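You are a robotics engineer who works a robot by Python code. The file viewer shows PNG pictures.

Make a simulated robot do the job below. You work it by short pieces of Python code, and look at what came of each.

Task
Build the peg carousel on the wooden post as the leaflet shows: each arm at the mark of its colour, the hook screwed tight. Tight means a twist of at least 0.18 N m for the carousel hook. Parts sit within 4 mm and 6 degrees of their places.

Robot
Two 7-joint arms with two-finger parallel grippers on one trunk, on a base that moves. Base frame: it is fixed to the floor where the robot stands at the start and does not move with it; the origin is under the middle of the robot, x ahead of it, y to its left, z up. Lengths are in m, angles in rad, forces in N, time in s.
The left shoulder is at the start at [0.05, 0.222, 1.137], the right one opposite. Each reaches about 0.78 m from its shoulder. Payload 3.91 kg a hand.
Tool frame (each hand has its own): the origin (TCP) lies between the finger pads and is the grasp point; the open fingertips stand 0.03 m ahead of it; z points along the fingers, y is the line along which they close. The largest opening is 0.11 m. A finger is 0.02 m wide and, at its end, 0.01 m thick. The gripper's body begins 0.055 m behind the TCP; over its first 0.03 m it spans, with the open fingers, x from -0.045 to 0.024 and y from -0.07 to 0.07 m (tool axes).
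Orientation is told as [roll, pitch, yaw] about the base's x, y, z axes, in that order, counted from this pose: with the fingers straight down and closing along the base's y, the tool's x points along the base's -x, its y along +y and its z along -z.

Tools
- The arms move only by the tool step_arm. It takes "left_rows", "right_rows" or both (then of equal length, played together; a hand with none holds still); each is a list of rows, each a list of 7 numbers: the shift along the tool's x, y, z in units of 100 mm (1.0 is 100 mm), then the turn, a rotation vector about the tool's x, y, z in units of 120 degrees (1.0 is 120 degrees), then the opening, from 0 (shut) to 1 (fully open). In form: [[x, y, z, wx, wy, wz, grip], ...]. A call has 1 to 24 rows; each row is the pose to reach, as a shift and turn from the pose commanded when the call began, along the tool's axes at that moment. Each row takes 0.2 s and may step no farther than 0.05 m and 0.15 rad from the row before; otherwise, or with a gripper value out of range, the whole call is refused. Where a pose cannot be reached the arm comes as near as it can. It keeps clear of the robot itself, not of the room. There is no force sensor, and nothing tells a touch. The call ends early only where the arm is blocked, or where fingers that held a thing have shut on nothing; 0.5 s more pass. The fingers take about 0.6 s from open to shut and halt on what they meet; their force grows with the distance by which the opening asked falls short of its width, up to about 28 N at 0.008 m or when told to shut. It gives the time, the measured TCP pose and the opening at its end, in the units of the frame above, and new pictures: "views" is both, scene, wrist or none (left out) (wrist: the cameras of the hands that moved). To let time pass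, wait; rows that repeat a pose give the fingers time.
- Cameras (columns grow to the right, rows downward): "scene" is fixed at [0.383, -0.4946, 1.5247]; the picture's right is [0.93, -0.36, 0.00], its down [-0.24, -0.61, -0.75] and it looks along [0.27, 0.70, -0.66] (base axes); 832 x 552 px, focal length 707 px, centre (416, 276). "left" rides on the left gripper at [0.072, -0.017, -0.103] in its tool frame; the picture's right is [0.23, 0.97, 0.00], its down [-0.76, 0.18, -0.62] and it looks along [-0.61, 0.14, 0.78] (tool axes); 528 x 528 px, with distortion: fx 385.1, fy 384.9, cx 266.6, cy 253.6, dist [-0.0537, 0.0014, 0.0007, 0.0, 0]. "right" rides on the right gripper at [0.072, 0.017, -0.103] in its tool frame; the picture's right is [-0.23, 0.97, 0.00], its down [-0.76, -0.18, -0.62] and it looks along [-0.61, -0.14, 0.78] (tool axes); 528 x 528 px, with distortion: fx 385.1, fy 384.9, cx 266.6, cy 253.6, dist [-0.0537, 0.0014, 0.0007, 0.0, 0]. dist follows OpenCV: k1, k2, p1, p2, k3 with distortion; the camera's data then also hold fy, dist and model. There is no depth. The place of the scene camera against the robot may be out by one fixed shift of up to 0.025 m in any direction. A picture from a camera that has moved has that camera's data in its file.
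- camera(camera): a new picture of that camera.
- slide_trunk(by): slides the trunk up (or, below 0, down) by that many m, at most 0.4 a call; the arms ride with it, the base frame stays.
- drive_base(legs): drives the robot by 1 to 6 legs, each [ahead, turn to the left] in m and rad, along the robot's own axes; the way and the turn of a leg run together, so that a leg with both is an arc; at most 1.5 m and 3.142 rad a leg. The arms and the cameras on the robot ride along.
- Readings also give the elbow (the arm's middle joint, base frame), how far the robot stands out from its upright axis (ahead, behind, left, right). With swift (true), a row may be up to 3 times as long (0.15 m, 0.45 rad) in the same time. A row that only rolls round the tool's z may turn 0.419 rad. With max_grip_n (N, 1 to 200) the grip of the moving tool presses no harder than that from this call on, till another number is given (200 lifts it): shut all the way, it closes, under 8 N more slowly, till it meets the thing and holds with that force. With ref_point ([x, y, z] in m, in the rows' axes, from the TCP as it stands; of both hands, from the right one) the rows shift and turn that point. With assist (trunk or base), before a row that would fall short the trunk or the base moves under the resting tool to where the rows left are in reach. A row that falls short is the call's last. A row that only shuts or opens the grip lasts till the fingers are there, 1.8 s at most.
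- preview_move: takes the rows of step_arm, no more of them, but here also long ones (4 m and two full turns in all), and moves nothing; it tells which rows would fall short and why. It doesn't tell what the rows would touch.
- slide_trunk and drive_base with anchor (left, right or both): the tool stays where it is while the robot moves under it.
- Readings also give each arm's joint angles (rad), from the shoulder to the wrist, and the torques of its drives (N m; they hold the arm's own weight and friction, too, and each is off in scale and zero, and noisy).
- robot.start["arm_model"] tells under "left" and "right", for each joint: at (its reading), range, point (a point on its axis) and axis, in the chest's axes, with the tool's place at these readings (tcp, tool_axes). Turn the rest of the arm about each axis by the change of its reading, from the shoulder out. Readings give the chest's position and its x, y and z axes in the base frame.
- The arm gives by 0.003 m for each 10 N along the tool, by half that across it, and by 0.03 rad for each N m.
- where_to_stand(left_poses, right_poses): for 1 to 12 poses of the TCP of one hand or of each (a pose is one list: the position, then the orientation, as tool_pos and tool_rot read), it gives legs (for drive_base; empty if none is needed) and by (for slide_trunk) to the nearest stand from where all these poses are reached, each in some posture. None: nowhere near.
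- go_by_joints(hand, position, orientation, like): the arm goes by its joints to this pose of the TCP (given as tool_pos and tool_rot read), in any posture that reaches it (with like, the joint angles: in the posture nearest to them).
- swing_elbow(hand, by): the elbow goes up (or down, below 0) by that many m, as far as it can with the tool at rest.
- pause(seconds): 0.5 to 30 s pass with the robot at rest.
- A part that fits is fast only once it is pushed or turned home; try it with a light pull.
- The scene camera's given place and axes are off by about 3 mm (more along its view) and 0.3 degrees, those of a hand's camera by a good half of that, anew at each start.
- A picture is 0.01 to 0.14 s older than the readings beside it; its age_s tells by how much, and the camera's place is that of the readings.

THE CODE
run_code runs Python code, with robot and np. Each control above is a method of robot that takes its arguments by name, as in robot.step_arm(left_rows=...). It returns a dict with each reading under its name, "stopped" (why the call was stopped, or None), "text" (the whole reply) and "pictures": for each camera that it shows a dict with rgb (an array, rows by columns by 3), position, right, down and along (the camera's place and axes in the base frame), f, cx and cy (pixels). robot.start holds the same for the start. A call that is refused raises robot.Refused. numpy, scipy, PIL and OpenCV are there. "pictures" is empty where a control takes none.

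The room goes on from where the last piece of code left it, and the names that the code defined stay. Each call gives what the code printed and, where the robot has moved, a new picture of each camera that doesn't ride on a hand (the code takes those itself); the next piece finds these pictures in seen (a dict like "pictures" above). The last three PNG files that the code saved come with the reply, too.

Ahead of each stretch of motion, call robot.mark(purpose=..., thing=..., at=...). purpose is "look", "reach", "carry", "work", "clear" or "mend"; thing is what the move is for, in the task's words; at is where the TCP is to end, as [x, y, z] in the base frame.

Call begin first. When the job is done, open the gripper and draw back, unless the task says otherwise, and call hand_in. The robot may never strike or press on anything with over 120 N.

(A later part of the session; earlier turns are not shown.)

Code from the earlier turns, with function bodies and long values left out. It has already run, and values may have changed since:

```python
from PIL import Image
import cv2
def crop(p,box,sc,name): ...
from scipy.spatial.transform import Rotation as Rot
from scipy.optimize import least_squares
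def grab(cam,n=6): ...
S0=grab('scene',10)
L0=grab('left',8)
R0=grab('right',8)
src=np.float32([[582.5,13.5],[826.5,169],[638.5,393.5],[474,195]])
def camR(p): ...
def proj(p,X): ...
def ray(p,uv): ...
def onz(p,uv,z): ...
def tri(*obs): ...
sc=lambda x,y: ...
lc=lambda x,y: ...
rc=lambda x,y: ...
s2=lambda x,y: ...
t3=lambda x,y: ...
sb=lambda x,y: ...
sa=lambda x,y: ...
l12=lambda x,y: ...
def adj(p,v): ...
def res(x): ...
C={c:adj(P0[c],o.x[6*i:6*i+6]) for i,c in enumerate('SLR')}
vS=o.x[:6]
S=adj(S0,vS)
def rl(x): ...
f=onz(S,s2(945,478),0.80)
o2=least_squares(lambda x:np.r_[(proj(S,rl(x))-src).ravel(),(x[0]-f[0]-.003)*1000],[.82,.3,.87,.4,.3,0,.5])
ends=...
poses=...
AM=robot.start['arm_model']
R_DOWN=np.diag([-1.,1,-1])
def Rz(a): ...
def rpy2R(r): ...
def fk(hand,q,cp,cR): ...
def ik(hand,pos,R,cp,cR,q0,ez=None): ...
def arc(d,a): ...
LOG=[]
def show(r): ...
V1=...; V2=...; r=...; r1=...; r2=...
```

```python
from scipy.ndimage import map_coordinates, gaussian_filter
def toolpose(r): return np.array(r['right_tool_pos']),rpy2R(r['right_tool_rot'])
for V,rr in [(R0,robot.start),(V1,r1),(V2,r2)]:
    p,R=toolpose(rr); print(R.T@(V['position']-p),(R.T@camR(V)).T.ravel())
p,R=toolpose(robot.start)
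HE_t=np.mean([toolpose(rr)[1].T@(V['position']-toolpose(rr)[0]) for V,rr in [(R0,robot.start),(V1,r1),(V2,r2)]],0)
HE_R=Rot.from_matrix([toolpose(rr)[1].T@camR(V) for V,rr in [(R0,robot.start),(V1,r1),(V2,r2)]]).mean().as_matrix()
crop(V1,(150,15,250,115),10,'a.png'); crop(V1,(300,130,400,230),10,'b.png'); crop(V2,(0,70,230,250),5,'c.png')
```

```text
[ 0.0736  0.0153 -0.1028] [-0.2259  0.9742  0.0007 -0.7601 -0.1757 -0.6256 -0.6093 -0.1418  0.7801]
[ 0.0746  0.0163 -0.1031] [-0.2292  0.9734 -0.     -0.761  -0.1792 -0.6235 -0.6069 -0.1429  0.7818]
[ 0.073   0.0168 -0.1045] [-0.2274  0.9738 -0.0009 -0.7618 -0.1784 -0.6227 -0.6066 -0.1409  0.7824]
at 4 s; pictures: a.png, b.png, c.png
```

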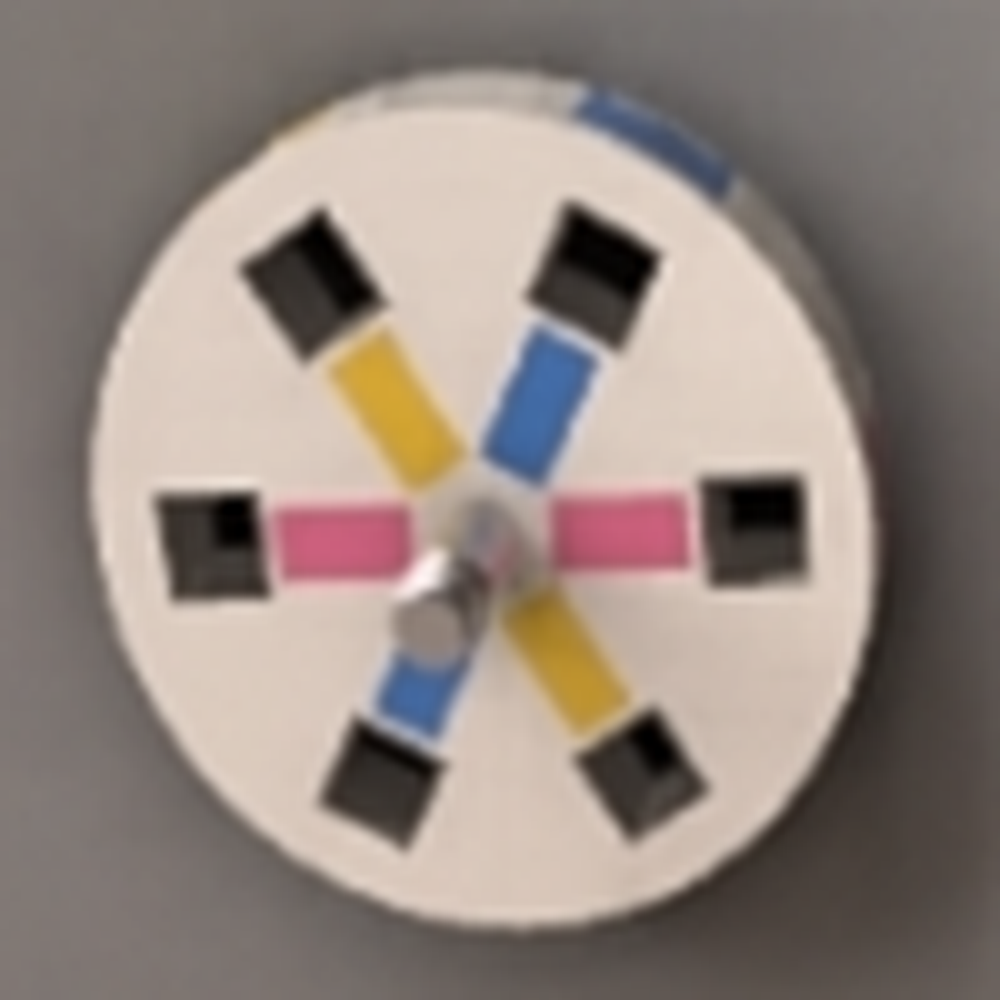

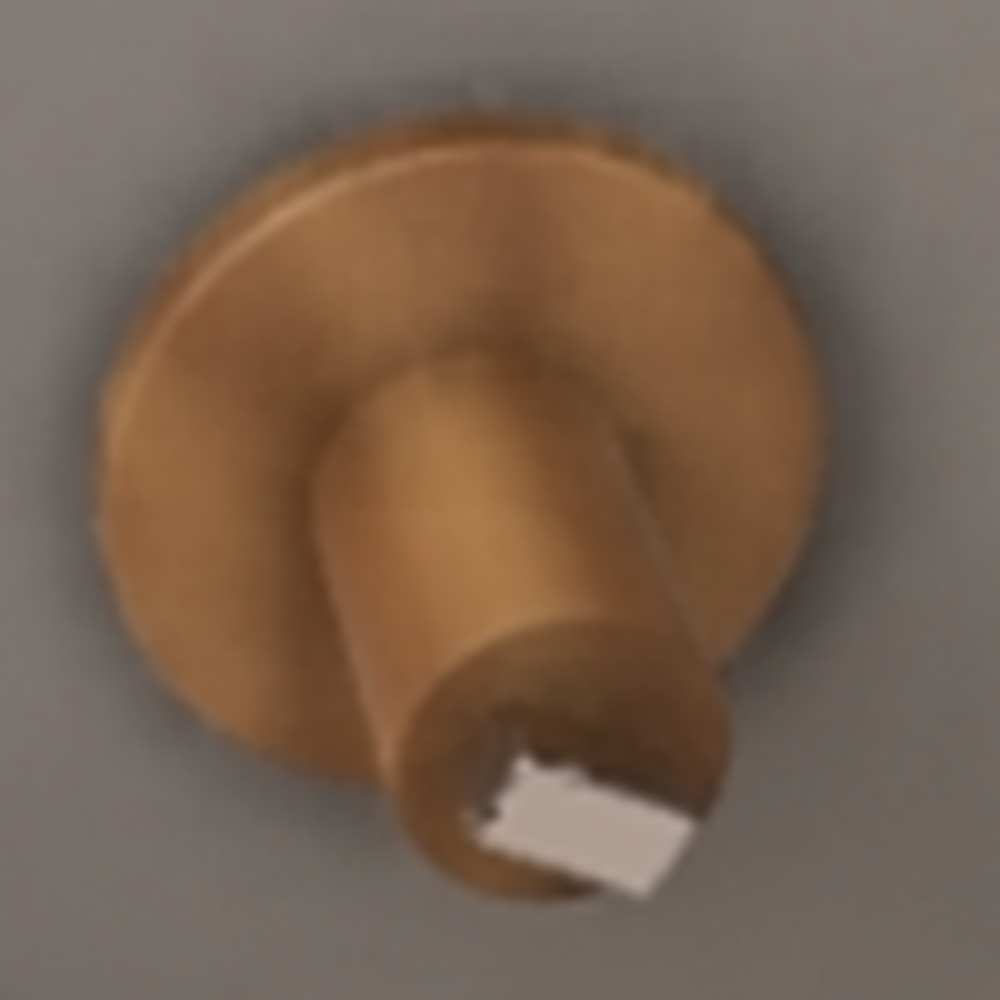

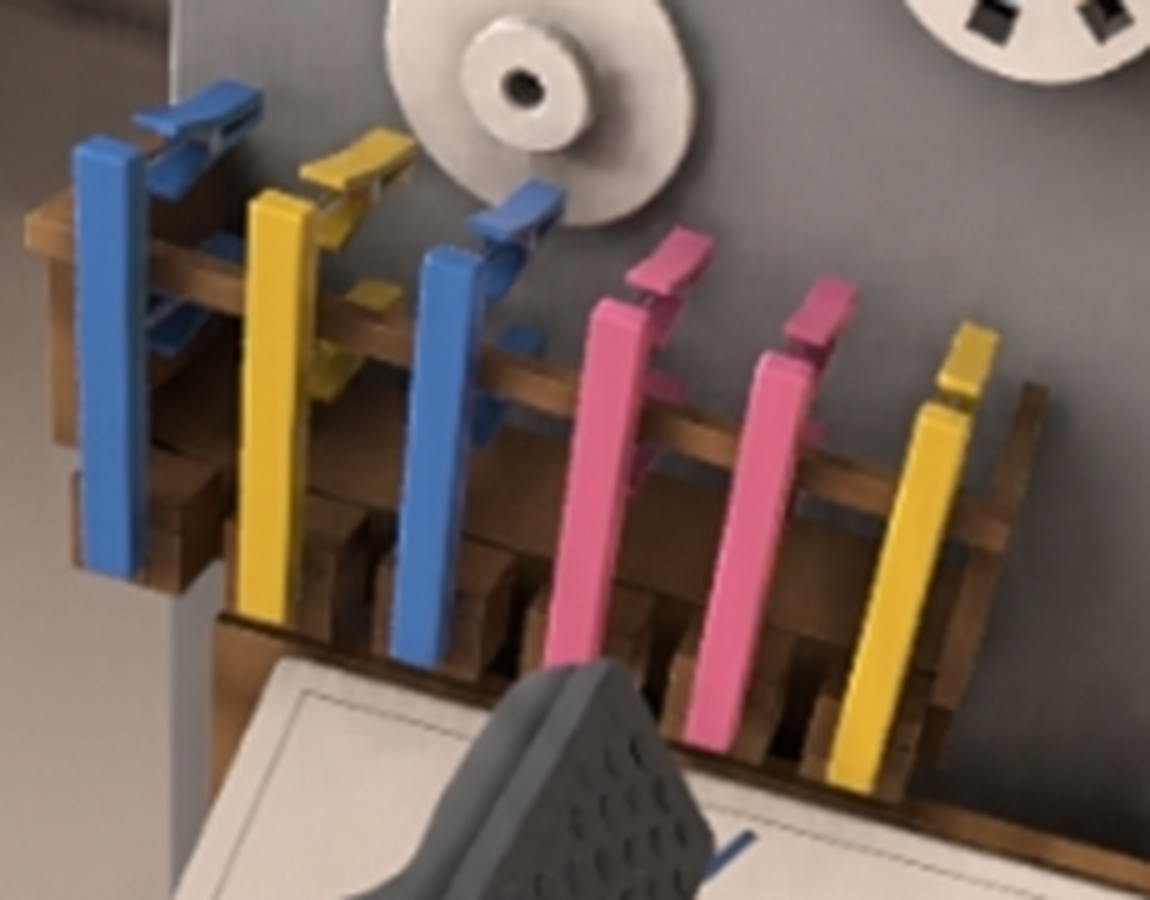

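```python
print(R0['position'],V1['position'],V2['position'],V1['along'],V2['along'],V1['right'],V2['right'])
PAR={}; PRI={}
def par(n,v,s):
    PAR[n]=np.atleast_1d(np.array(v,float)).copy(); PRI[n]=(PAR[n].copy(),np.broadcast_to(np.array(s,float),PAR[n].shape).copy())
VIEWS={}; FEATS=[]
par('cS',np.zeros(6),[.012]*3+[.004]*3); PAR['cS'][:]=vS
par('cR',np.zeros(6),[.0015]*3+[.003]*3); par('cL',np.zeros(6),[.0015]*3+[.003]*3)
def addview(n,p,kind):
    VIEWS[n]=(p,kind); p['_g']=np.stack([gaussian_filter(p['rgb'][...,i].astype(float),.5) for i in range(3)])
    if kind!='S': par('v'+n,np.zeros(6),[.0004]*3+[.001]*3)
def cam(n,P=None):
    P=P or PAR; p,k=VIEWS[n]; q={a:p[a] for a in p if a in('f','fy','cx','cy','dist')}
    if '_R' not in p: p['_R']=camR(p)
    M=p['_R']; t=p['position']
    if k=='S': v=P['cS']
    else:
        c=P['c'+k]; t=t+M@c[:3]; M=M@cv2.Rodrigues(c[3:])[0]; v=P['v'+n]
    M=cv2.Rodrigues(v[3:])[0]@M; q['position']=t+v[:3]; q['right'],q['down'],q['along']=M.T; q['_R']=M; return q
_camR=camR
def camR(p): return p['_R'] if '_R' in p else _camR(p)
def seg(a,b,n=4,m=.2):
    s=np.linspace(m,1-m,n)[:,None]; return a+(b-a)*s,np.tile((b-a)/np.linalg.norm(b-a),(n,1))
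def circ(c,r,a0=0,a1=2*np.pi,n=36,R=np.eye(3)):
    a=a0+(np.arange(n)+.5)/n*(a1-a0); return c+r*np.c_[np.cos(a),np.sin(a),0*a]@R.T,np.c_[-np.sin(a),np.cos(a),0*a]@R.T
def cat(l): return np.vstack([a for a,b in l]),np.vstack([b for a,b in l])
def rect(c,R,hx,hy,n=3,m=.25,sides=(0,1,2,3)):
    k=[c+R@np.array([a*hx,b*hy,0]) for a,b in[(1,-1),(1,1),(-1,1),(-1,-1)]]; return cat([seg(k[i],k[(i+1)%4],n,m) for i in sides])
def poseR(h): return Rz(h[3]) if len(h)<6 else cv2.Rodrigues(np.array([h[4],h[5],0.]))[0]@Rz(h[3])
RZ6=[Rz(k*np.pi/3) for k in range(6)]
def hubf(key,socks=range(6),marks=range(6),arcs=((0,360),)):
    def f(P,c):
        h=P[key]; R=poseR(h); Rh,rs,a,rm,ml,mw=P['hubd']; l=[]
        for k in socks: Rk=R@RZ6[k]; l.append(rect(h[:3]+Rk[:,0]*rs,Rk,a,a))
        for k in marks: Rk=R@RZ6[k]; l.append(rect(h[:3]+Rk[:,0]*rm+R[:,2]*P['markz'][0],Rk,ml,mw))
        for a0,a1 in arcs: l.append(circ(h[:3],Rh,np.radians(a0),np.radians(a1),max(2,int((a1-a0)/8)),R))
        return cat(l)
    return f
def measure(F,w=3,thr=4):
    c=cam(F['v']); X,T=F['f'](PAR,c); uv=proj(c,X); t=proj(c,X+T*1e-4)-uv; t/=np.linalg.norm(t,axis=1)[:,None]; n=np.c_[t[:,1],-t[:,0]]
    s=np.arange(-w-.5,w+.51,.125); pts=uv[:,None]+s[None,:,None]*n[:,None]-.5; G=VIEWS[F['v']][0]['_g']
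    pr=np.stack([map_coordinates(G[i],[pts[...,1],pts[...,0]],order=3,mode='nearest') for i in range(3)],-1)
    if F.get('ch') is not None: pr=F['ch'](pr)
    g=np.linalg.norm(pr[:,8:]-pr[:,:-8],axis=-1); ss=s[4:-4]; i=g.argmax(1)
    ok=(i>0)&(i<len(ss)-1)&(g.max(1)>thr)&(uv[:,0]>3)&(uv[:,1]>3)&(uv[:,0]<G.shape[2]-3)&(uv[:,1]<G.shape[1]-3)
    if F.get('mask') is not None: ok&=F['mask'](uv)
    F['uv']=uv+n*ss[i][:,None]; F['n']=n; F['ok']=ok
class Spy(dict):
    def __getitem__(s,k): s.used.add(k); return dict.__getitem__(s,k)
def fres(F,P):
    if 'raw' in F: return F['raw'](P)
    c=cam(F['v'],P); X,T=F['f'](P,c); return ((proj(c,X)-F['uv'])*F['n']).sum(1)[F['ok']]/F['s']
def feat(v,f,s=.5,**k):
    F=dict(v=v,f=f,s=s,**k); FEATS.append(F); return F
def ptfeat(v,f,uv,s=.7):
    F=dict(v=v,raw=lambda P:(proj(cam(v,P),f(P))-np.array(uv)).ravel()/s); FEATS.append(F); return F
SD={}
def solve(Fs=None,free=None,it=5):
    Fs=FEATS if Fs is None else Fs
    for F in Fs:
        sp=Spy(PAR); sp.used=set(); fres(F,sp); F['use']=sp.used
    keys=[k for k in PAR if any(k in F['use'] for F in Fs) and (free is None or k in free)]; off=dict(zip(keys,np.cumsum([0]+[len(PAR[k]) for k in keys]))); N=sum(len(PAR[k]) for k in keys)
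    for _ in range(it):
        sg=np.concatenate([PRI[k][1] for k in keys]); A=np.diag(1/sg**2); b=-np.concatenate([PAR[k]-PRI[k][0] for k in keys])/sg**2
        for F in Fs:
            r0=fres(F,PAR); J=[];ix=[]
            for k in keys:
                if k in F['use']:
                    for j in range(len(PAR[k])):
                        PAR[k][j]+=1e-6; J.append((fres(F,PAR)-r0)/1e-6); PAR[k][j]-=1e-6; ix.append(off[k]+j)
            if not ix or not len(r0): continue
            J=np.array(J).T; w=np.ones(len(r0)) if 'raw' in F else 1/(1+r0**2); A[np.ix_(ix,ix)]+=J.T@(J*w[:,None]); b[ix]-=J.T@(w*r0)
        d=np.linalg.solve(A,b)
        for k in keys: PAR[k]+=d[off[k]:off[k]+len(PAR[k])]
    e=np.sqrt(np.diag(np.linalg.inv(A)))
    for k in keys: SD[k]=e[off[k]:off[k]+len(PAR[k])]
def fit(Fs,free=None,ws=(4,2,1.5),allf=False):
    for w in ws:
        for F in Fs:
            if 'raw' not in F: measure(F,w)
        solve(None if allf else Fs,free,it=3)
def overlay(v,box,sc_,name,extra=(),dots=True,save=True):
    im=np.array(Image.fromarray(VIEWS[v][0]['rgb']).crop(box).resize((int((box[2]-box[0])*sc_),int((box[3]-box[1])*sc_)),Image.BICUBIC)); c=cam(v)
    tr=lambda uv:((uv-np.array(box[:2]))*sc_).round().astype(int)
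    for F in FEATS:
        if dots and F['v']==v and 'raw' not in F:
            for u,ok in zip(tr(proj(c,F['f'](PAR,c)[0])),F.get('ok',[1]*999)): cv2.circle(im,tuple(map(int,u)),2,(0,255,0) if ok else (255,0,0),-1)
    for X in extra: cv2.polylines(im,[tr(proj(c,X)).reshape(-1,1,2)],True,(0,255,255),1,cv2.LINE_AA)
    if save: Image.fromarray(im).save(name)
    return im
def rep(*ks):
    for k in ks: print(k,PAR[k].round(5),'+-',(SD.get(k,np.zeros(1))*1000).round(2))
def rms(): print([(F['v'],round(float(np.median(np.abs(fres(F,PAR)))*F.get('s',1)),2)) for F in FEATS])
for n,p,k in[('S0',S0,'S'),('L0',L0,'L'),('R0',R0,'R'),('V1',V1,'R'),('V2',V2,'R')]: addview(n,p,k)
par('hub0',[.577,.0245,.828,np.radians(113)],[.02,.02,.02,.2]); par('hubd',[.039,.027,.005,.0138,.0068,.0035],.003); par('markz',[.0002],.0003)
par('post',[.6345,.2268,.895,np.radians(91.5)],[.02,.02,.02,.2]); par('postd',[.012,.006,.012,.017,.085,.042],.005)
def keyf(P,c):
    h=P['post']; d=P['postd']; return rect(h[:3],Rz(h[3]),d[0],d[1],5,.2)
# coarse start from picked points
def sock(key,k): return lambda P:P[key][:3]+(poseR(P[key])@RZ6[k])[:,0]*P['hubd'][1]
v1=lambda x,y:(150+x/10,15+y/10)
tmp=[ptfeat('V1',sock('hub0',0),v1(755,531)),ptfeat('V1',sock('hub0',3),v1(213,547)),ptfeat('V1',sock('hub0',1),v1(595,276)),
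 ptfeat('S0',sock('hub0',0),sb(315,286)),ptfeat('S0',sock('hub0',3),sb(688,591)),ptfeat('S0',sock('hub0',1),sb(236,489)),
 ptfeat('L0',sock('hub0',0),lc(579,426)),ptfeat('L0',sock('hub0',1),lc(513,367)),
 ptfeat('V2',sock('hub0',0),((1138-792)/1.5,77/1.5)),ptfeat('V2',lambda P:P['post'][:3],((1313-792)/1.5,266/1.5)),
 ptfeat('V1',lambda P:P['post'][:3],(358.5,212.6)),ptfeat('S0',lambda P:P['post'][:3],sa(472,201)),ptfeat('L0',lambda P:P['post'][:3],l12(481,912))]
solve(); rep('hub0','post','cS','cR'); rms(); FEATS.clear()
for v in['S0','V1','V2']: feat(v,hubf('hub0'))
feat('L0',hubf('hub0',[0,1,5],[0,1,5],[(-120,60)]),s=.8)
for v in['S0','V1','V2','L0']: feat(v,keyf)
fit(FEATS,ws=(2,1.5,1.2)); rep('hub0','hubd','post','postd','cS','cR','vV1','vV2'); rms()
overlay('V1',(150,15,250,115),8,'a.png'); overlay('V1',(300,130,400,230),8,'b.png')
```

```text
[ 0.2786 -0.1804  1.2374] [0.4686 0.0545 1.2384] [0.47   0.0555 1.3192] [ 0.5798  0.2316 -0.7812] [ 0.5783  0.233  -0.7818] [-0.3707  0.9287  0.0003] [-0.3724  0.9281  0.0011]
hub0 [0.5809 0.0251 0.8228 1.969 ] +- [ 2.52  1.71  4.98 11.68]
post [0.6398 0.2303 0.8886 1.597 ] +- [  3.23   2.33   4.72 200.  ]
cS [ 0.0068 -0.0047 -0.0086 -0.0011 -0.0006  0.0004] +- [3.78 7.38 6.25 3.78 3.86 3.54]
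cR [-0.0001  0.0004 -0.0004 -0.0001 -0.0008  0.0006] +- [1.36 1.34 1.37 2.71 2.73 2.63]
[('V1', 0.03), ('V1', 0.1), ('V1', 0.06), ('S0', 0.24), ('S0', 0.14), ('S0', 0.16), ('L0', 0.1), ('L0', 0.16), ('V2', 0.42), ('V2', 0.61), ('V1', 0.67), ('S0', 0.21), ('L0', 0.17)]
hub0 [0.5817 0.0249 0.8213 1.9721] +- [1.98 1.58 3.55 2.82]
hubd [0.0395 0.0277 0.0051 0.0149 0.0078 0.0036] +- [0.3  0.21 0.05 0.13 0.08 0.06]
post [0.6417 0.2309 0.8864 1.5923] +- [ 2.3   1.78  3.09 23.57]
postd [0.0109 0.0056 0.012  0.017  0.085  0.042 ] +- [0.15 0.13 5.   5.   5.   5.  ]
cS [ 0.0073 -0.0051 -0.0103 -0.0007 -0.0001 -0.0009] +- [3.17 5.18 3.82 3.17 3.34 2.68]
cR [-0.0001  0.0004 -0.0006 -0.0003 -0.0013  0.0009] +- [1.31 1.3  1.18 2.5  2.48 2.13]
vV1 [ 0.0001  0.0001  0.0001  0.0005 -0.0003  0.0001] +- [0.35 0.36 0.38 0.85 0.87 0.85]
vV2 [-0.0001 -0.0002 -0.0001 -0.0005  0.0002 -0.0002] +- [0.36 0.36 0.37 0.82 0.83 0.86]
[('S0', 0.08), ('V1', 0.07), ('V2', 0.07), ('L0', 0.19), ('S0', 0.09), ('V1', 0.12), ('V2', 0.16), ('L0', 0.24)]
at 4 s; pictures: a.png, b.png
```

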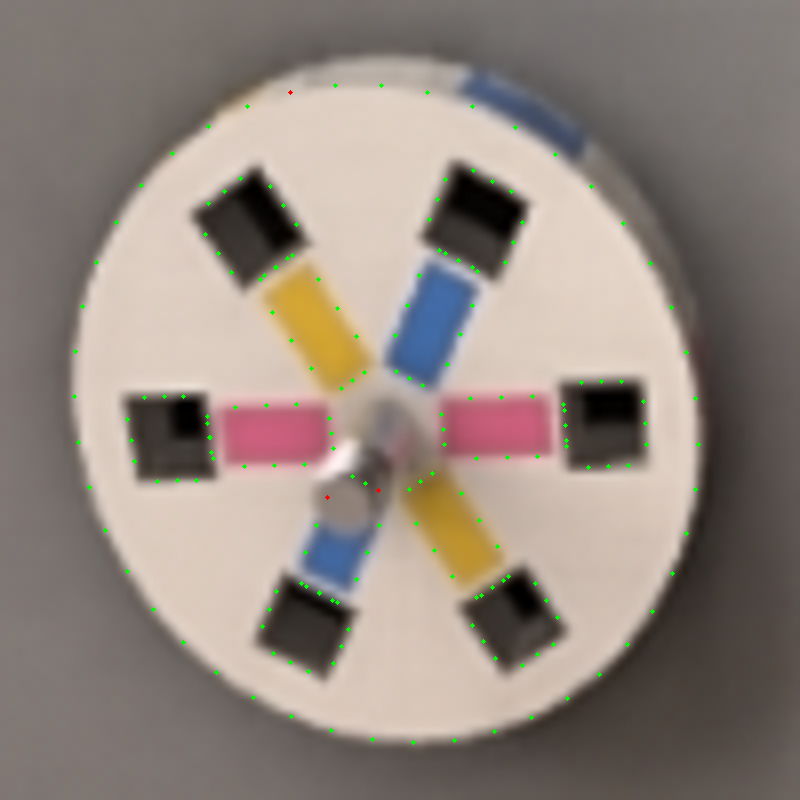

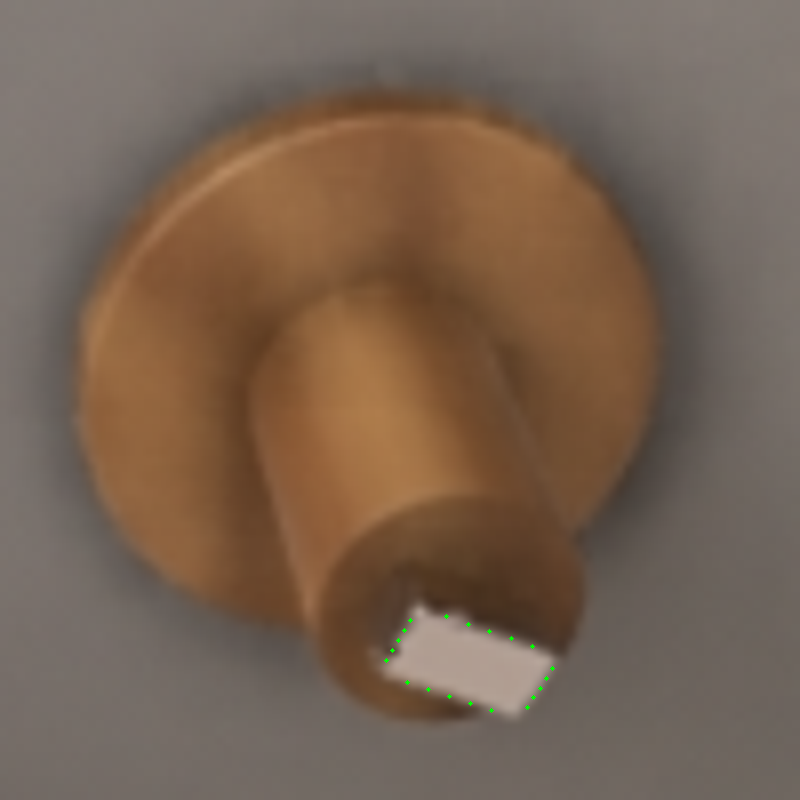

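```python
CMD={'p':np.array([.5394,.0839,1.2152]),'yaw':0.6105,'g':1.0,'tilt':np.zeros(2)}
def Rcmd(yaw,tilt=(0,0)): return cv2.Rodrigues(np.array([tilt[0],tilt[1],0.]))[0]@Rz(yaw)@R_DOWN
def state(): return np.r_[CMD['p'],CMD['yaw'],CMD['g'],CMD['tilt']]
def W(p,yaw=None,g=None,tilt=None): return (p,yaw,g,tilt)
def path(wps,v=.04,w=.145,rnd=.03,ease=(1.5,1.5),start=None):
    K=[state() if start is None else start]
    for p,y,g,t in wps:
        k=K[-1].copy()
        if p is not None:k[:3]=p
        if y is not None:k[3]=y
        if g is not None:k[4]=g
        if t is not None:k[5:]=t
        K.append(k)
    D=[K[0]]
    for i in range(1,len(K)-1):
        la=np.linalg.norm((K[i]-K[i-1])[:3])+1e-9; lb=np.linalg.norm((K[i+1]-K[i])[:3])+1e-9
        a=K[i]+(K[i-1]-K[i])*min(.5,rnd/la); b=K[i]+(K[i+1]-K[i])*min(.5,rnd/lb)
        for s in np.linspace(0,1,12): D.append((1-s)**2*a+2*s*(1-s)*K[i]+s*s*b)
    D=np.array(D+[K[-1]]); d=np.diff(D,axis=0)
    c=np.r_[0,np.cumsum(np.maximum(np.linalg.norm(d[:,:3],axis=1)/v,np.linalg.norm(d[:,[3,5,6]],axis=1)/w)+1e-9)]
    n=int(np.ceil(c[-1]+(ease[0]+ease[1])/2)); n=max(n,2); t=(np.arange(n*20)+.5)/20
    vel=np.minimum(1,np.minimum(t/max(ease[0],1e-6),(n-t)/max(ease[1],1e-6))); s=np.cumsum(vel)[19::20]; s=s/s[-1]*c[-1]
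    return np.array([np.interp(s,c,D[:,j]) for j in range(7)]).T
def torows(T,st=None):
    st=state() if st is None else st; R=Rcmd(st[3],st[5:]); rows=[]
    for k in T:
        rv=Rot.from_matrix(R.T@Rcmd(k[3],k[5:])).as_rotvec()
        if abs(k[3]-st[3])>np.pi: a=np.linalg.norm(rv); rv=rv/a*(a-2*np.pi)
        rows.append([float(x) for x in np.r_[R.T@(k[:3]-st[:3])*10,rv/np.radians(120),np.clip(k[4],0,1)]])
    return rows
def prev(T):
    i=np.unique(np.linspace(0,len(T)-1,min(24,len(T))).round().astype(int)); return robot.preview_move(right_rows=torows(T[i]))['text']
def run(T,**kw):
    global last
    for ch in np.array_split(T,int(np.ceil(len(T)/24))):
        r=robot.step_arm(right_rows=torows(ch),**kw); k=ch[-1]; CMD.update(p=k[:3].copy(),yaw=k[3],g=k[4],tilt=k[5:].copy()); last=r; LOG.append((state(),r))
        if r['stopped']: print('STOPPED',r['text']); raise RuntimeError('stopped')
    e=np.array(r['right_tool_pos'])-CMD['p']; ro=np.array(r['right_tool_rot']); er=Rot.from_matrix(rpy2R(ro)@Rcmd(CMD['yaw'],CMD['tilt']).T).as_rotvec()
    print('t',r['time_s'],'n',len(T),'cmd',CMD['p'],round(np.degrees(CMD['yaw']),1),'err mm',(e*1e3).round(1),'mrad',(er*1e3).round(0),'open',r['right_opening'],'\n   q',r['right_joint angles'],'tau',r['right_joint torques'],'elb',r['right_elbow'],'chz',r['chest position'][2])
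    return r
TP={}
def snap(n,k=2):
    p=grab('right',k); addview(n,p,'R'); TP[n]=(state(),last); return p
T=path([W([.5817,.0249,.915],np.radians(-30))],v=.045); print(prev(T))
robot.mark(purpose='reach',thing='hub',at=[.5817,.0249,.829])
run(T); V3=snap('V3'); F=feat('V3',hubf('hub0')); overlay('V3',(0,0,528,360),2.5,'a.png')
```

```text
every row is in reach
t 6.4 n 10 cmd [0.5817 0.0249 0.915 ] -30.0 err mm [ 0.1 -0.5 -0.5] mrad [ 0.  0. -1.] open 0.1097 
   q [1.319, 1.166, -1.693, 2.101, -1.841, 1.323, -1.031] tau [7.66, 1.45, 5.61, 1.19, 0.02, -0.04, 0.05] elb [0.5677, -0.2547, 1.1807] chz 1.2166
at 6 s; pictures: scene, a.png
```

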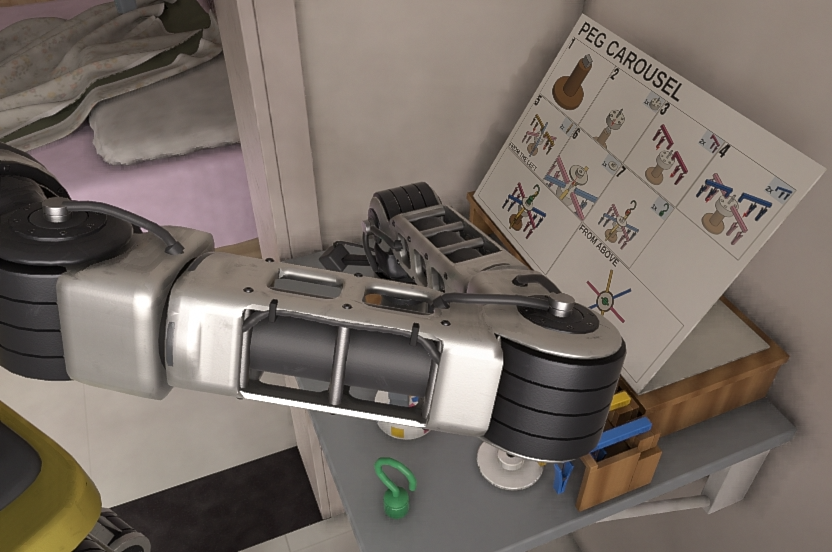

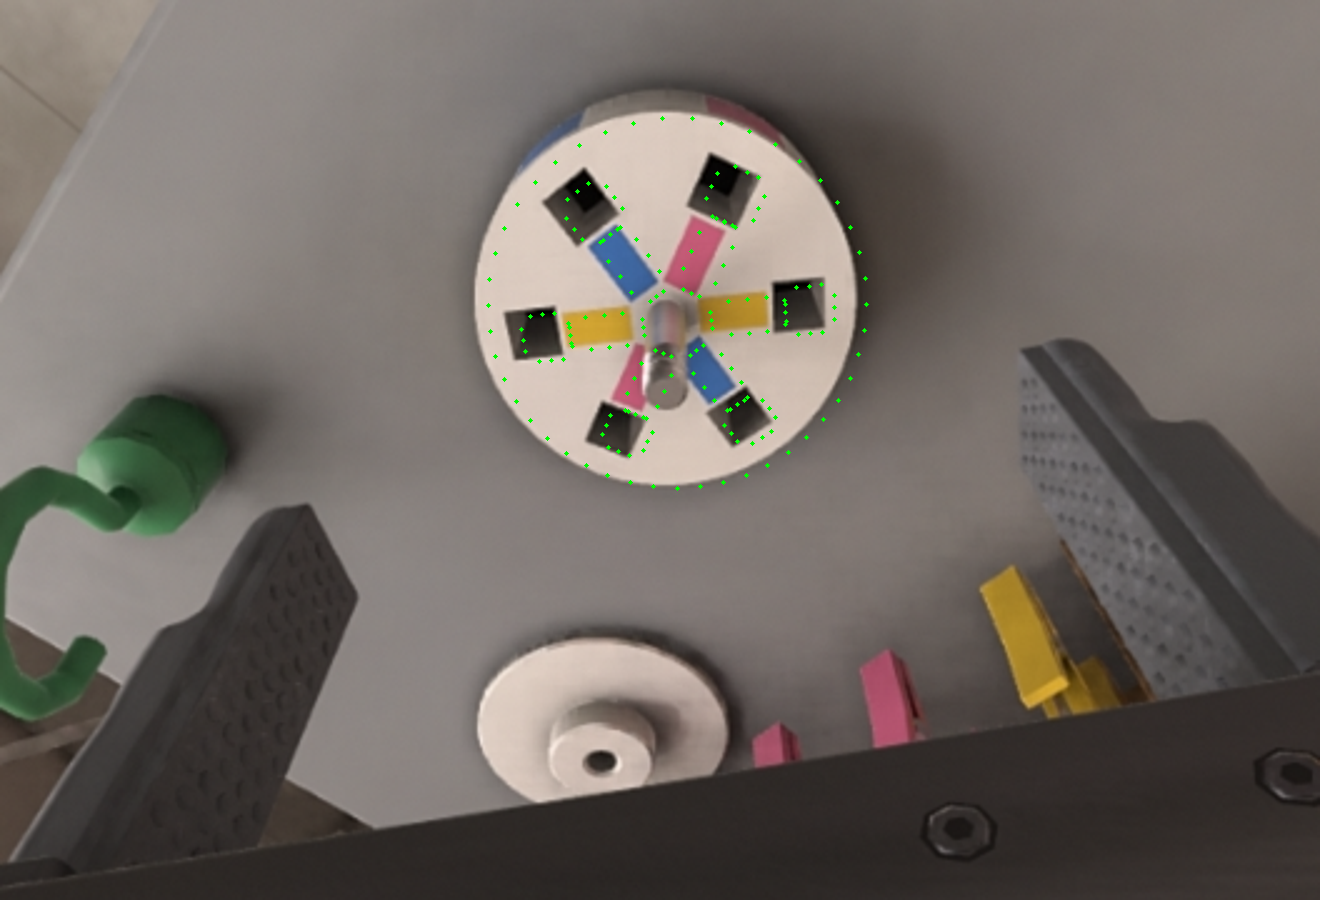

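```python
def near(c,ctr): d=c['position']-ctr; return np.arctan2(d[1],d[0])
def farc(fn,side='near',half=70,n=16):
    def f(P,c):
        ctr,r=fn(P); a=near(c,ctr)+(0 if side=='near' else np.pi if side=='far' else np.radians(side)); return circ(ctr,r,a-np.radians(half),a+np.radians(half),n)
    return f
Z=np.array([0,0,1.])
par('cap0',[.669,-.082,.814],.02); par('capd',[.0047,.015,.04,.016],.005); par('tz',[.795],.02); par('stud',[.035,.0035],.01)
tmp=[ptfeat('V3',sock('hub0',0),(723/2.5,191/2.5)),ptfeat('V3',sock('hub0',3),(615/2.5,429/2.5)),ptfeat('V3',sock('hub0',2),(534/2.5,333/2.5)),ptfeat('V3',sock('hub0',5),(799/2.5,306/2.5))]
capf=lambda P:P['cap0']
tmp+=[ptfeat('V3',capf,(600/2.5,761/2.5)),ptfeat('S0',capf,sc(684,896)),ptfeat('R0',capf,rc(508,767)),ptfeat('V2',capf,(523/5,70+88/5)),ptfeat('V1',capf,(121/1.5,162.5/1.5))]
solve([f for f in FEATS if f is not F]); rep('hub0','cap0','post'); rms()
def drop(l): FEATS[:]=[f for f in FEATS if not any(f is t for t in l)]
drop(tmp)
for v in['S0','R0','V1','V2','V3']:
    feat(v,farc(lambda P:(P['cap0'],P['capd'][0]),half=180))
fit(FEATS,ws=(2,1.5))
new=[]
for v in['S0','R0','V1','V2']: new.append(feat(v,farc(lambda P:(P['cap0']-Z*P['capd'][3],P['capd'][2]),'far',85,20),s=.8))
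for v in['S0','R0','V1','V2','V3']: new.append(feat(v,farc(lambda P:(np.r_[P['cap0'][:2],P['tz']],P['capd'][2]),'near',85,20),s=.8))
for v in['S0','V1','V2','V3']: new.append(feat(v,farc(lambda P:(np.r_[P['hub0'][:2],P['tz']],P['hubd'][0]),'near',45),s=.8))
stf=lambda P:P['hub0'][:3]+Z*P['stud'][0]
new+=[ptfeat('V3',stf,(668/2.5,392/2.5)),ptfeat('V1',stf,v1(432,628)),ptfeat('S0',stf,sb(493,200))]
fit(new,free=['tz','capd','stud'],ws=(3,2,1.5))
fit(FEATS,ws=(1.5,1.2)); rep('hub0','hubd','post','postd','cap0','capd','tz','stud','cS','cR','vV1','vV2','vV3'); rms()
overlay('V3',(170,20,360,330),4,'a.png'); overlay('S0',(360,235,560,500),5,'b.png')
```

```text
hub0 [0.5794 0.026  0.8227 1.9714] +- [0.8  0.79 1.91 2.63]
cap0 [ 0.6676 -0.0849  0.8144] +- [1.07 1.14 1.81]
post [0.6393 0.2312 0.8875 1.5918] +- [ 1.05  0.93  1.95 23.58]
Traceback (most recent call last):
  File "code13", line 12, in <module>
    solve([f for f in FEATS if f is not F]); rep('hub0','cap0','post'); rms()
                                                                        ~~~^^
  File "code11", line 93, in rms
    def rms(): print([(F['v'],round(float(np.median(np.abs(fres(F,PAR)))*F.get('s',1)),2)) for F in FEATS])
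                                                           ~~~~^^^^^^^
  File "code11", line 52, in fres
    c=cam(F['v'],P); X,T=F['f'](P,c); return ((proj(c,X)-F['uv'])*F['n']).sum(1)[F['ok']]/F['s']
                                                         ~^^^^^^
KeyError: 'uv'
at 6 s; pictures: none, as the robot has not moved
```

```python
def rms(Fs=None): print([(F['v'],round(float(np.median(np.abs(fres(F,PAR)))*F.get('s',1)),2)) for F in (Fs or FEATS) if 'raw' in F or 'uv' in F])
def drop(l): FEATS[:]=[f for f in FEATS if not any(f is t for t in l)]
drop(tmp)
for v in['S0','R0','V1','V2','V3']:
    feat(v,farc(lambda P:(P['cap0'],P['capd'][0]),half=180))
fit(FEATS,ws=(2,1.5))
new=[]
for v in['S0','R0','V1','V2']: new.append(feat(v,farc(lambda P:(P['cap0']-Z*P['capd'][3],P['capd'][2]),'far',85,20),s=.8))
for v in['S0','R0','V1','V2','V3']: new.append(feat(v,farc(lambda P:(np.r_[P['cap0'][:2],P['tz']],P['capd'][2]),'near',85,20),s=.8))
for v in['S0','V1','V2','V3']: new.append(feat(v,farc(lambda P:(np.r_[P['hub0'][:2],P['tz']],P['hubd'][0]),'near',45),s=.8))
stf=lambda P:P['hub0'][:3]+Z*P['stud'][0]
new+=[ptfeat('V3',stf,(668/2.5,392/2.5)),ptfeat('V1',stf,v1(432,628)),ptfeat('S0',stf,sb(493,200))]
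fit(new,free=['tz','capd','stud'],ws=(3,2,1.5))
fit(FEATS,ws=(1.5,1.2)); rep('hub0','hubd','post','postd','cap0','capd','tz','stud','cS','cR','vV1','vV2','vV3'); rms()
overlay('V3',(170,20,360,330),4,'a.png'); overlay('S0',(360,235,560,500),5,'b.png')
```

```text
hub0 [0.579  0.0262 0.8236 1.972 ] +- [0.68 0.65 1.39 2.12]
hubd [0.0393 0.0276 0.0052 0.0147 0.0076 0.0036] +- [0.1  0.07 0.03 0.05 0.04 0.04]
post [0.639  0.2311 0.8879 1.5937] +- [ 0.87  0.85  1.58 23.72]
postd [0.0109 0.0056 0.012  0.017  0.085  0.042 ] +- [0.13 0.12 5.   5.   5.   5.  ]
cap0 [ 0.6676 -0.0843  0.8146] +- [0.82 0.78 1.42]
capd [0.0048 0.015  0.0386 0.0102] +- [0.08 5.   0.17 0.42]
tz [0.8017] +- [1.45]
stud [0.0357 0.0035] +- [ 0.63 10.  ]
cS [ 0.0076 -0.0011 -0.0134  0.0011  0.0026 -0.0016] +- [2.76 2.28 2.7  2.78 3.16 2.29]
cR [ 0.0007 -0.0003 -0.001   0.0008  0.0007  0.0018] +- [0.79 0.93 0.98 1.62 1.74 1.59]
vV1 [-0.      0.0001  0.0003  0.0003 -0.0003  0.0003] +- [0.34 0.34 0.31 0.81 0.83 0.76]
vV2 [-0.     -0.0002 -0.0002 -0.0006  0.0003 -0.0005] +- [0.35 0.35 0.35 0.79 0.8  0.76]
vV3 [ 0.0001  0.0001  0.0001  0.0003 -0.0004  0.0001] +- [0.38 0.38 0.35 0.94 0.93 0.8 ]
[('S0', 0.07), ('V1', 0.16), ('V2', 0.08), ('L0', 0.29), ('S0', 0.17), ('V1', 0.17), ('V2', 0.17), ('L0', 0.22), ('V3', 0.17), ('S0', 0.21), ('R0', 0.16), ('V1', 0.23), ('V2', 0.17), ('V3', 0.06), ('S0', 0.28), ('R0', 0.1), ('V1', 0.17), ('V2', 0.11), ('S0', 0.22), ('R0', 0.26), ('V1', 0.24), ('V2', 0.31), ('V3', 0.51), ('S0', 0.92), ('V1', 0.11), ('V2', 0.24), ('V3', 0.47), ('V3', 1.01), ('V1', 0.25), ('S0', 0.49)]
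at 6 s; pictures: a.png, b.png
```

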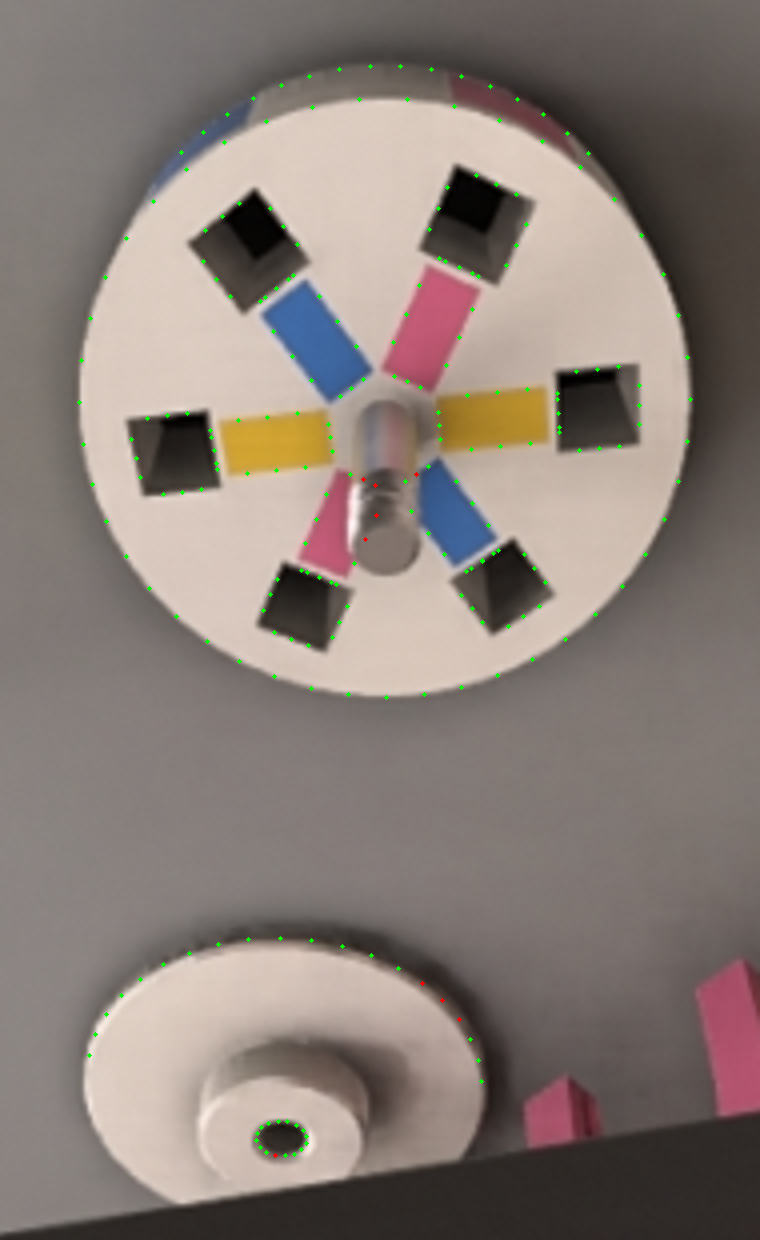

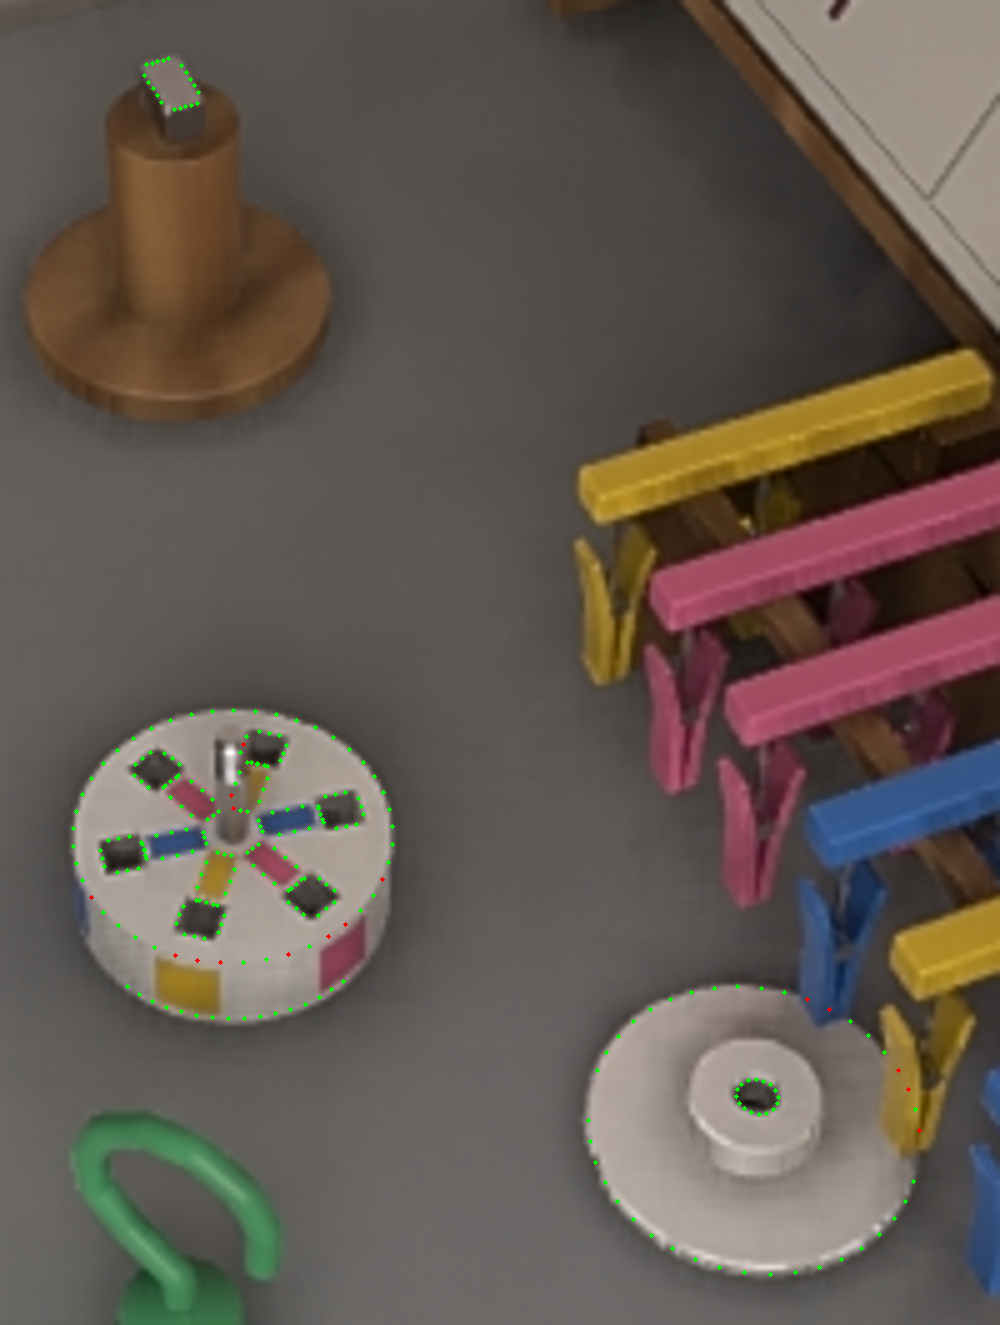

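```python
robot.mark(purpose='reach',thing='hub',at=[.579,.0263,.836])
run(path([W([.579,.0264,.8365])],v=.035)); V4=snap('V4'); F=feat('V4',hubf('hub0',arcs=[(-35,105),(160,270)]))
fit([F],free=['vV4'],ws=(5,3)); fit(FEATS,ws=(2,1.5)); rep('hub0','hubd','post','tz','cR','vV3','vV4'); 
overlay('V4',(0,0,528,360),2.5,'a.png')
def camtool(p): R=camR(p)@HE_R.T; return p['position']-R@np.array([.072,.017,-.103])
print(camtool(V3),camtool(V4))
```

```text
t 7.6 n 4 cmd [0.579  0.0264 0.8365] -30.0 err mm [ 0.  -0.1 -1.4] mrad [-4. -0. -1.] open 0.1097 
   q [1.159, 1.073, -1.756, 1.96, -1.99, 1.159, -1.014] tau [8.34, 2.82, 5.1, 1.96, -0.01, -0.08, 0.02] elb [0.5699, -0.2362, 1.1489] chz 1.2166
hub0 [0.5786 0.0263 0.8238 1.9717] +- [0.6  0.59 1.28 1.95]
hubd [0.0393 0.0276 0.0053 0.0147 0.0076 0.0036] +- [0.08 0.06 0.02 0.04 0.03 0.03]
post [0.6386 0.2312 0.888  1.5899] +- [ 0.8   0.79  1.52 23.72]
tz [0.802] +- [1.33]
cR [ 0.001  -0.0008 -0.0014  0.0001  0.0004  0.0018] +- [0.69 0.89 0.96 1.33 1.54 1.52]
vV3 [-0.0001 -0.0003  0.0001 -0.0001 -0.0002 -0.0001] +- [0.3  0.3  0.27 0.9  0.9  0.77]
vV4 [ 0.0003  0.0004  0.      0.0003 -0.0006  0.0004] +- [0.3  0.3  0.31 0.93 0.91 0.86]
[0.58   0.0239 0.9152] [0.577  0.0249 0.8367]
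at 8 s; pictures: scene, a.png
```

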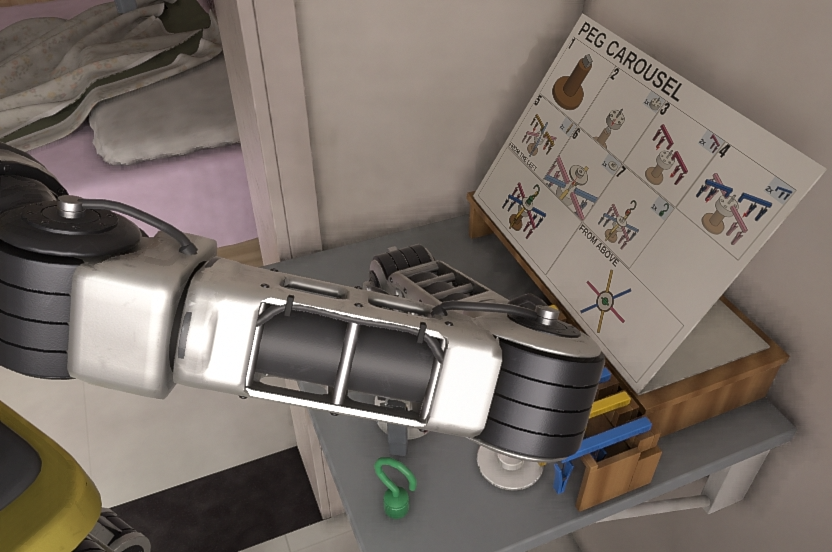

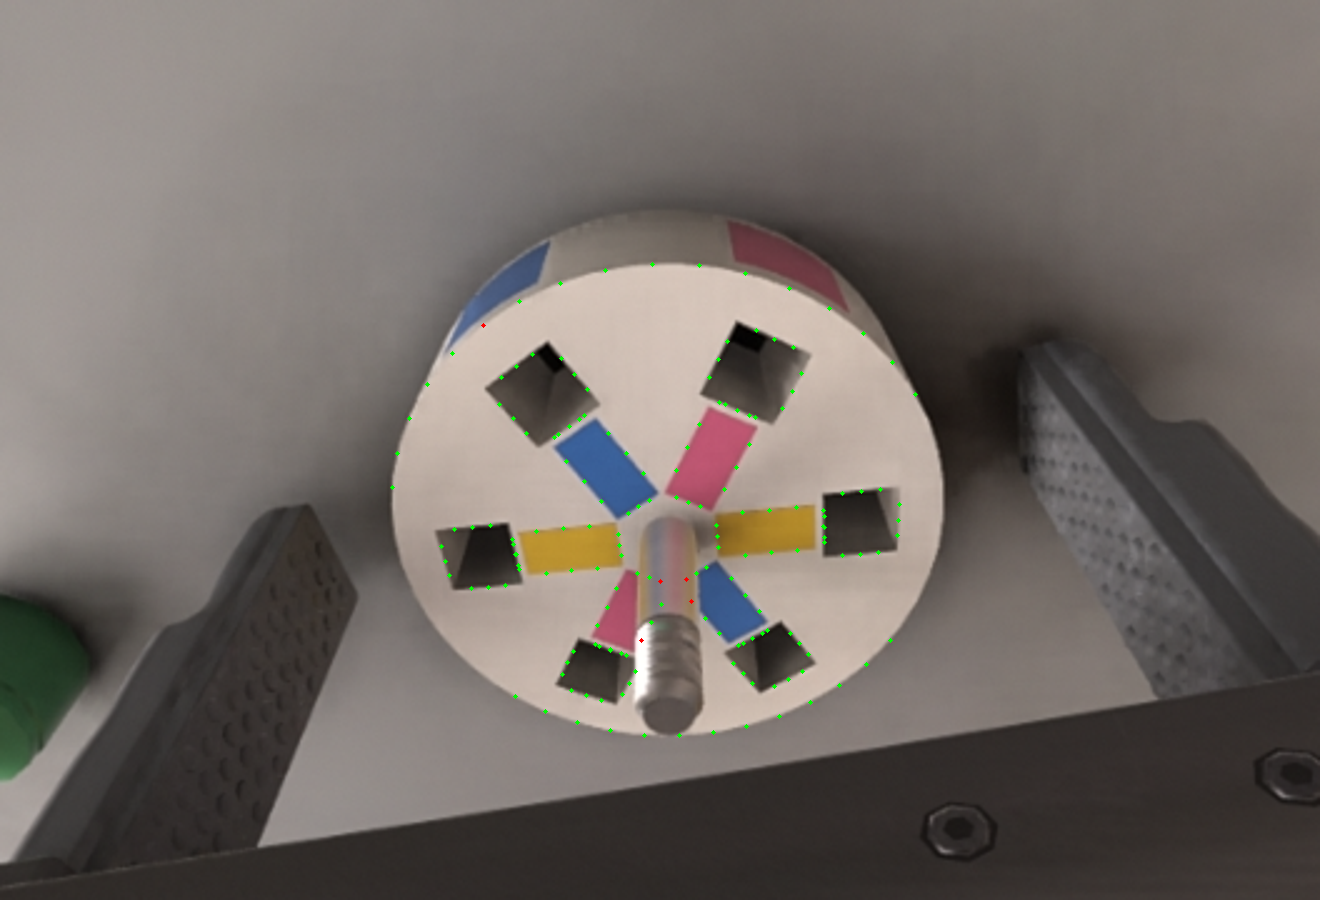

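```python
def grip(g,**kw):
    k=state(); k[4]=g; return run(np.array([k]),**kw)
def simcam(p,yaw,tilt=(0,0)):
    R=Rcmd(yaw,tilt); q={a:V4[a] for a in('f','fy','cx','cy','dist')}; M=R@HE_R; c=PAR['cR']; q['position']=np.array(p)+R@HE_t+M@c[:3]; q['_R']=M@cv2.Rodrigues(c[3:])[0]; return q
grip(0)
V5=snap('V5')
par('hub5',np.r_[PAR['hub0'],0,0],[.02]*3+[.2,.05,.05]); F=feat('V5',hubf('hub5',arcs=[(-35,105),(160,270)])); fit([F],free=['hub5'],ws=(5,3,1.5)); rep('hub5'); drop([F])
im=np.array(Image.fromarray(V5['rgb']).resize((1056,1056)))
yawP=np.radians(-30)+np.radians(91.5)-PAR['hub0'][3]
for d in[.045,.06,.075]:
    u=(PAR['post'][:2]-CMD['p'][:2]); u/=np.linalg.norm(u); c=simcam(np.r_[PAR['post'][:2]-u*d,.94],yawP)
    for X in[keyf(PAR,c)[0],circ(PAR['post'][:3]-Z*.012,.017)[0],circ(PAR['post'][:3]-Z*.078,.042)[0]]: cv2.polylines(im,[(proj(c,X)*2).astype(int).reshape(-1,1,2)],True,(0,255,255),1)
Image.fromarray(im[:720]).save('a.png')
```

```text
t 8.6 n 1 cmd [0.579  0.0264 0.8365] -30.0 err mm [0.1 0.6 1. ] mrad [-3. -1.  2.] open 0.077 
   q [1.161, 1.073, -1.754, 1.962, -1.988, 1.161, -1.014] tau [8.21, 1.92, 5.35, 1.88, 0.04, -0.03, 0.08] elb [0.5692, -0.2314, 1.1491] chz 1.2166
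hub5 [ 0.5778  0.024   0.8223  1.9598 -0.0211  0.0021] +- [0.14 0.09 0.27 2.28 4.51 3.72]
at 9 s; pictures: scene, a.png
```

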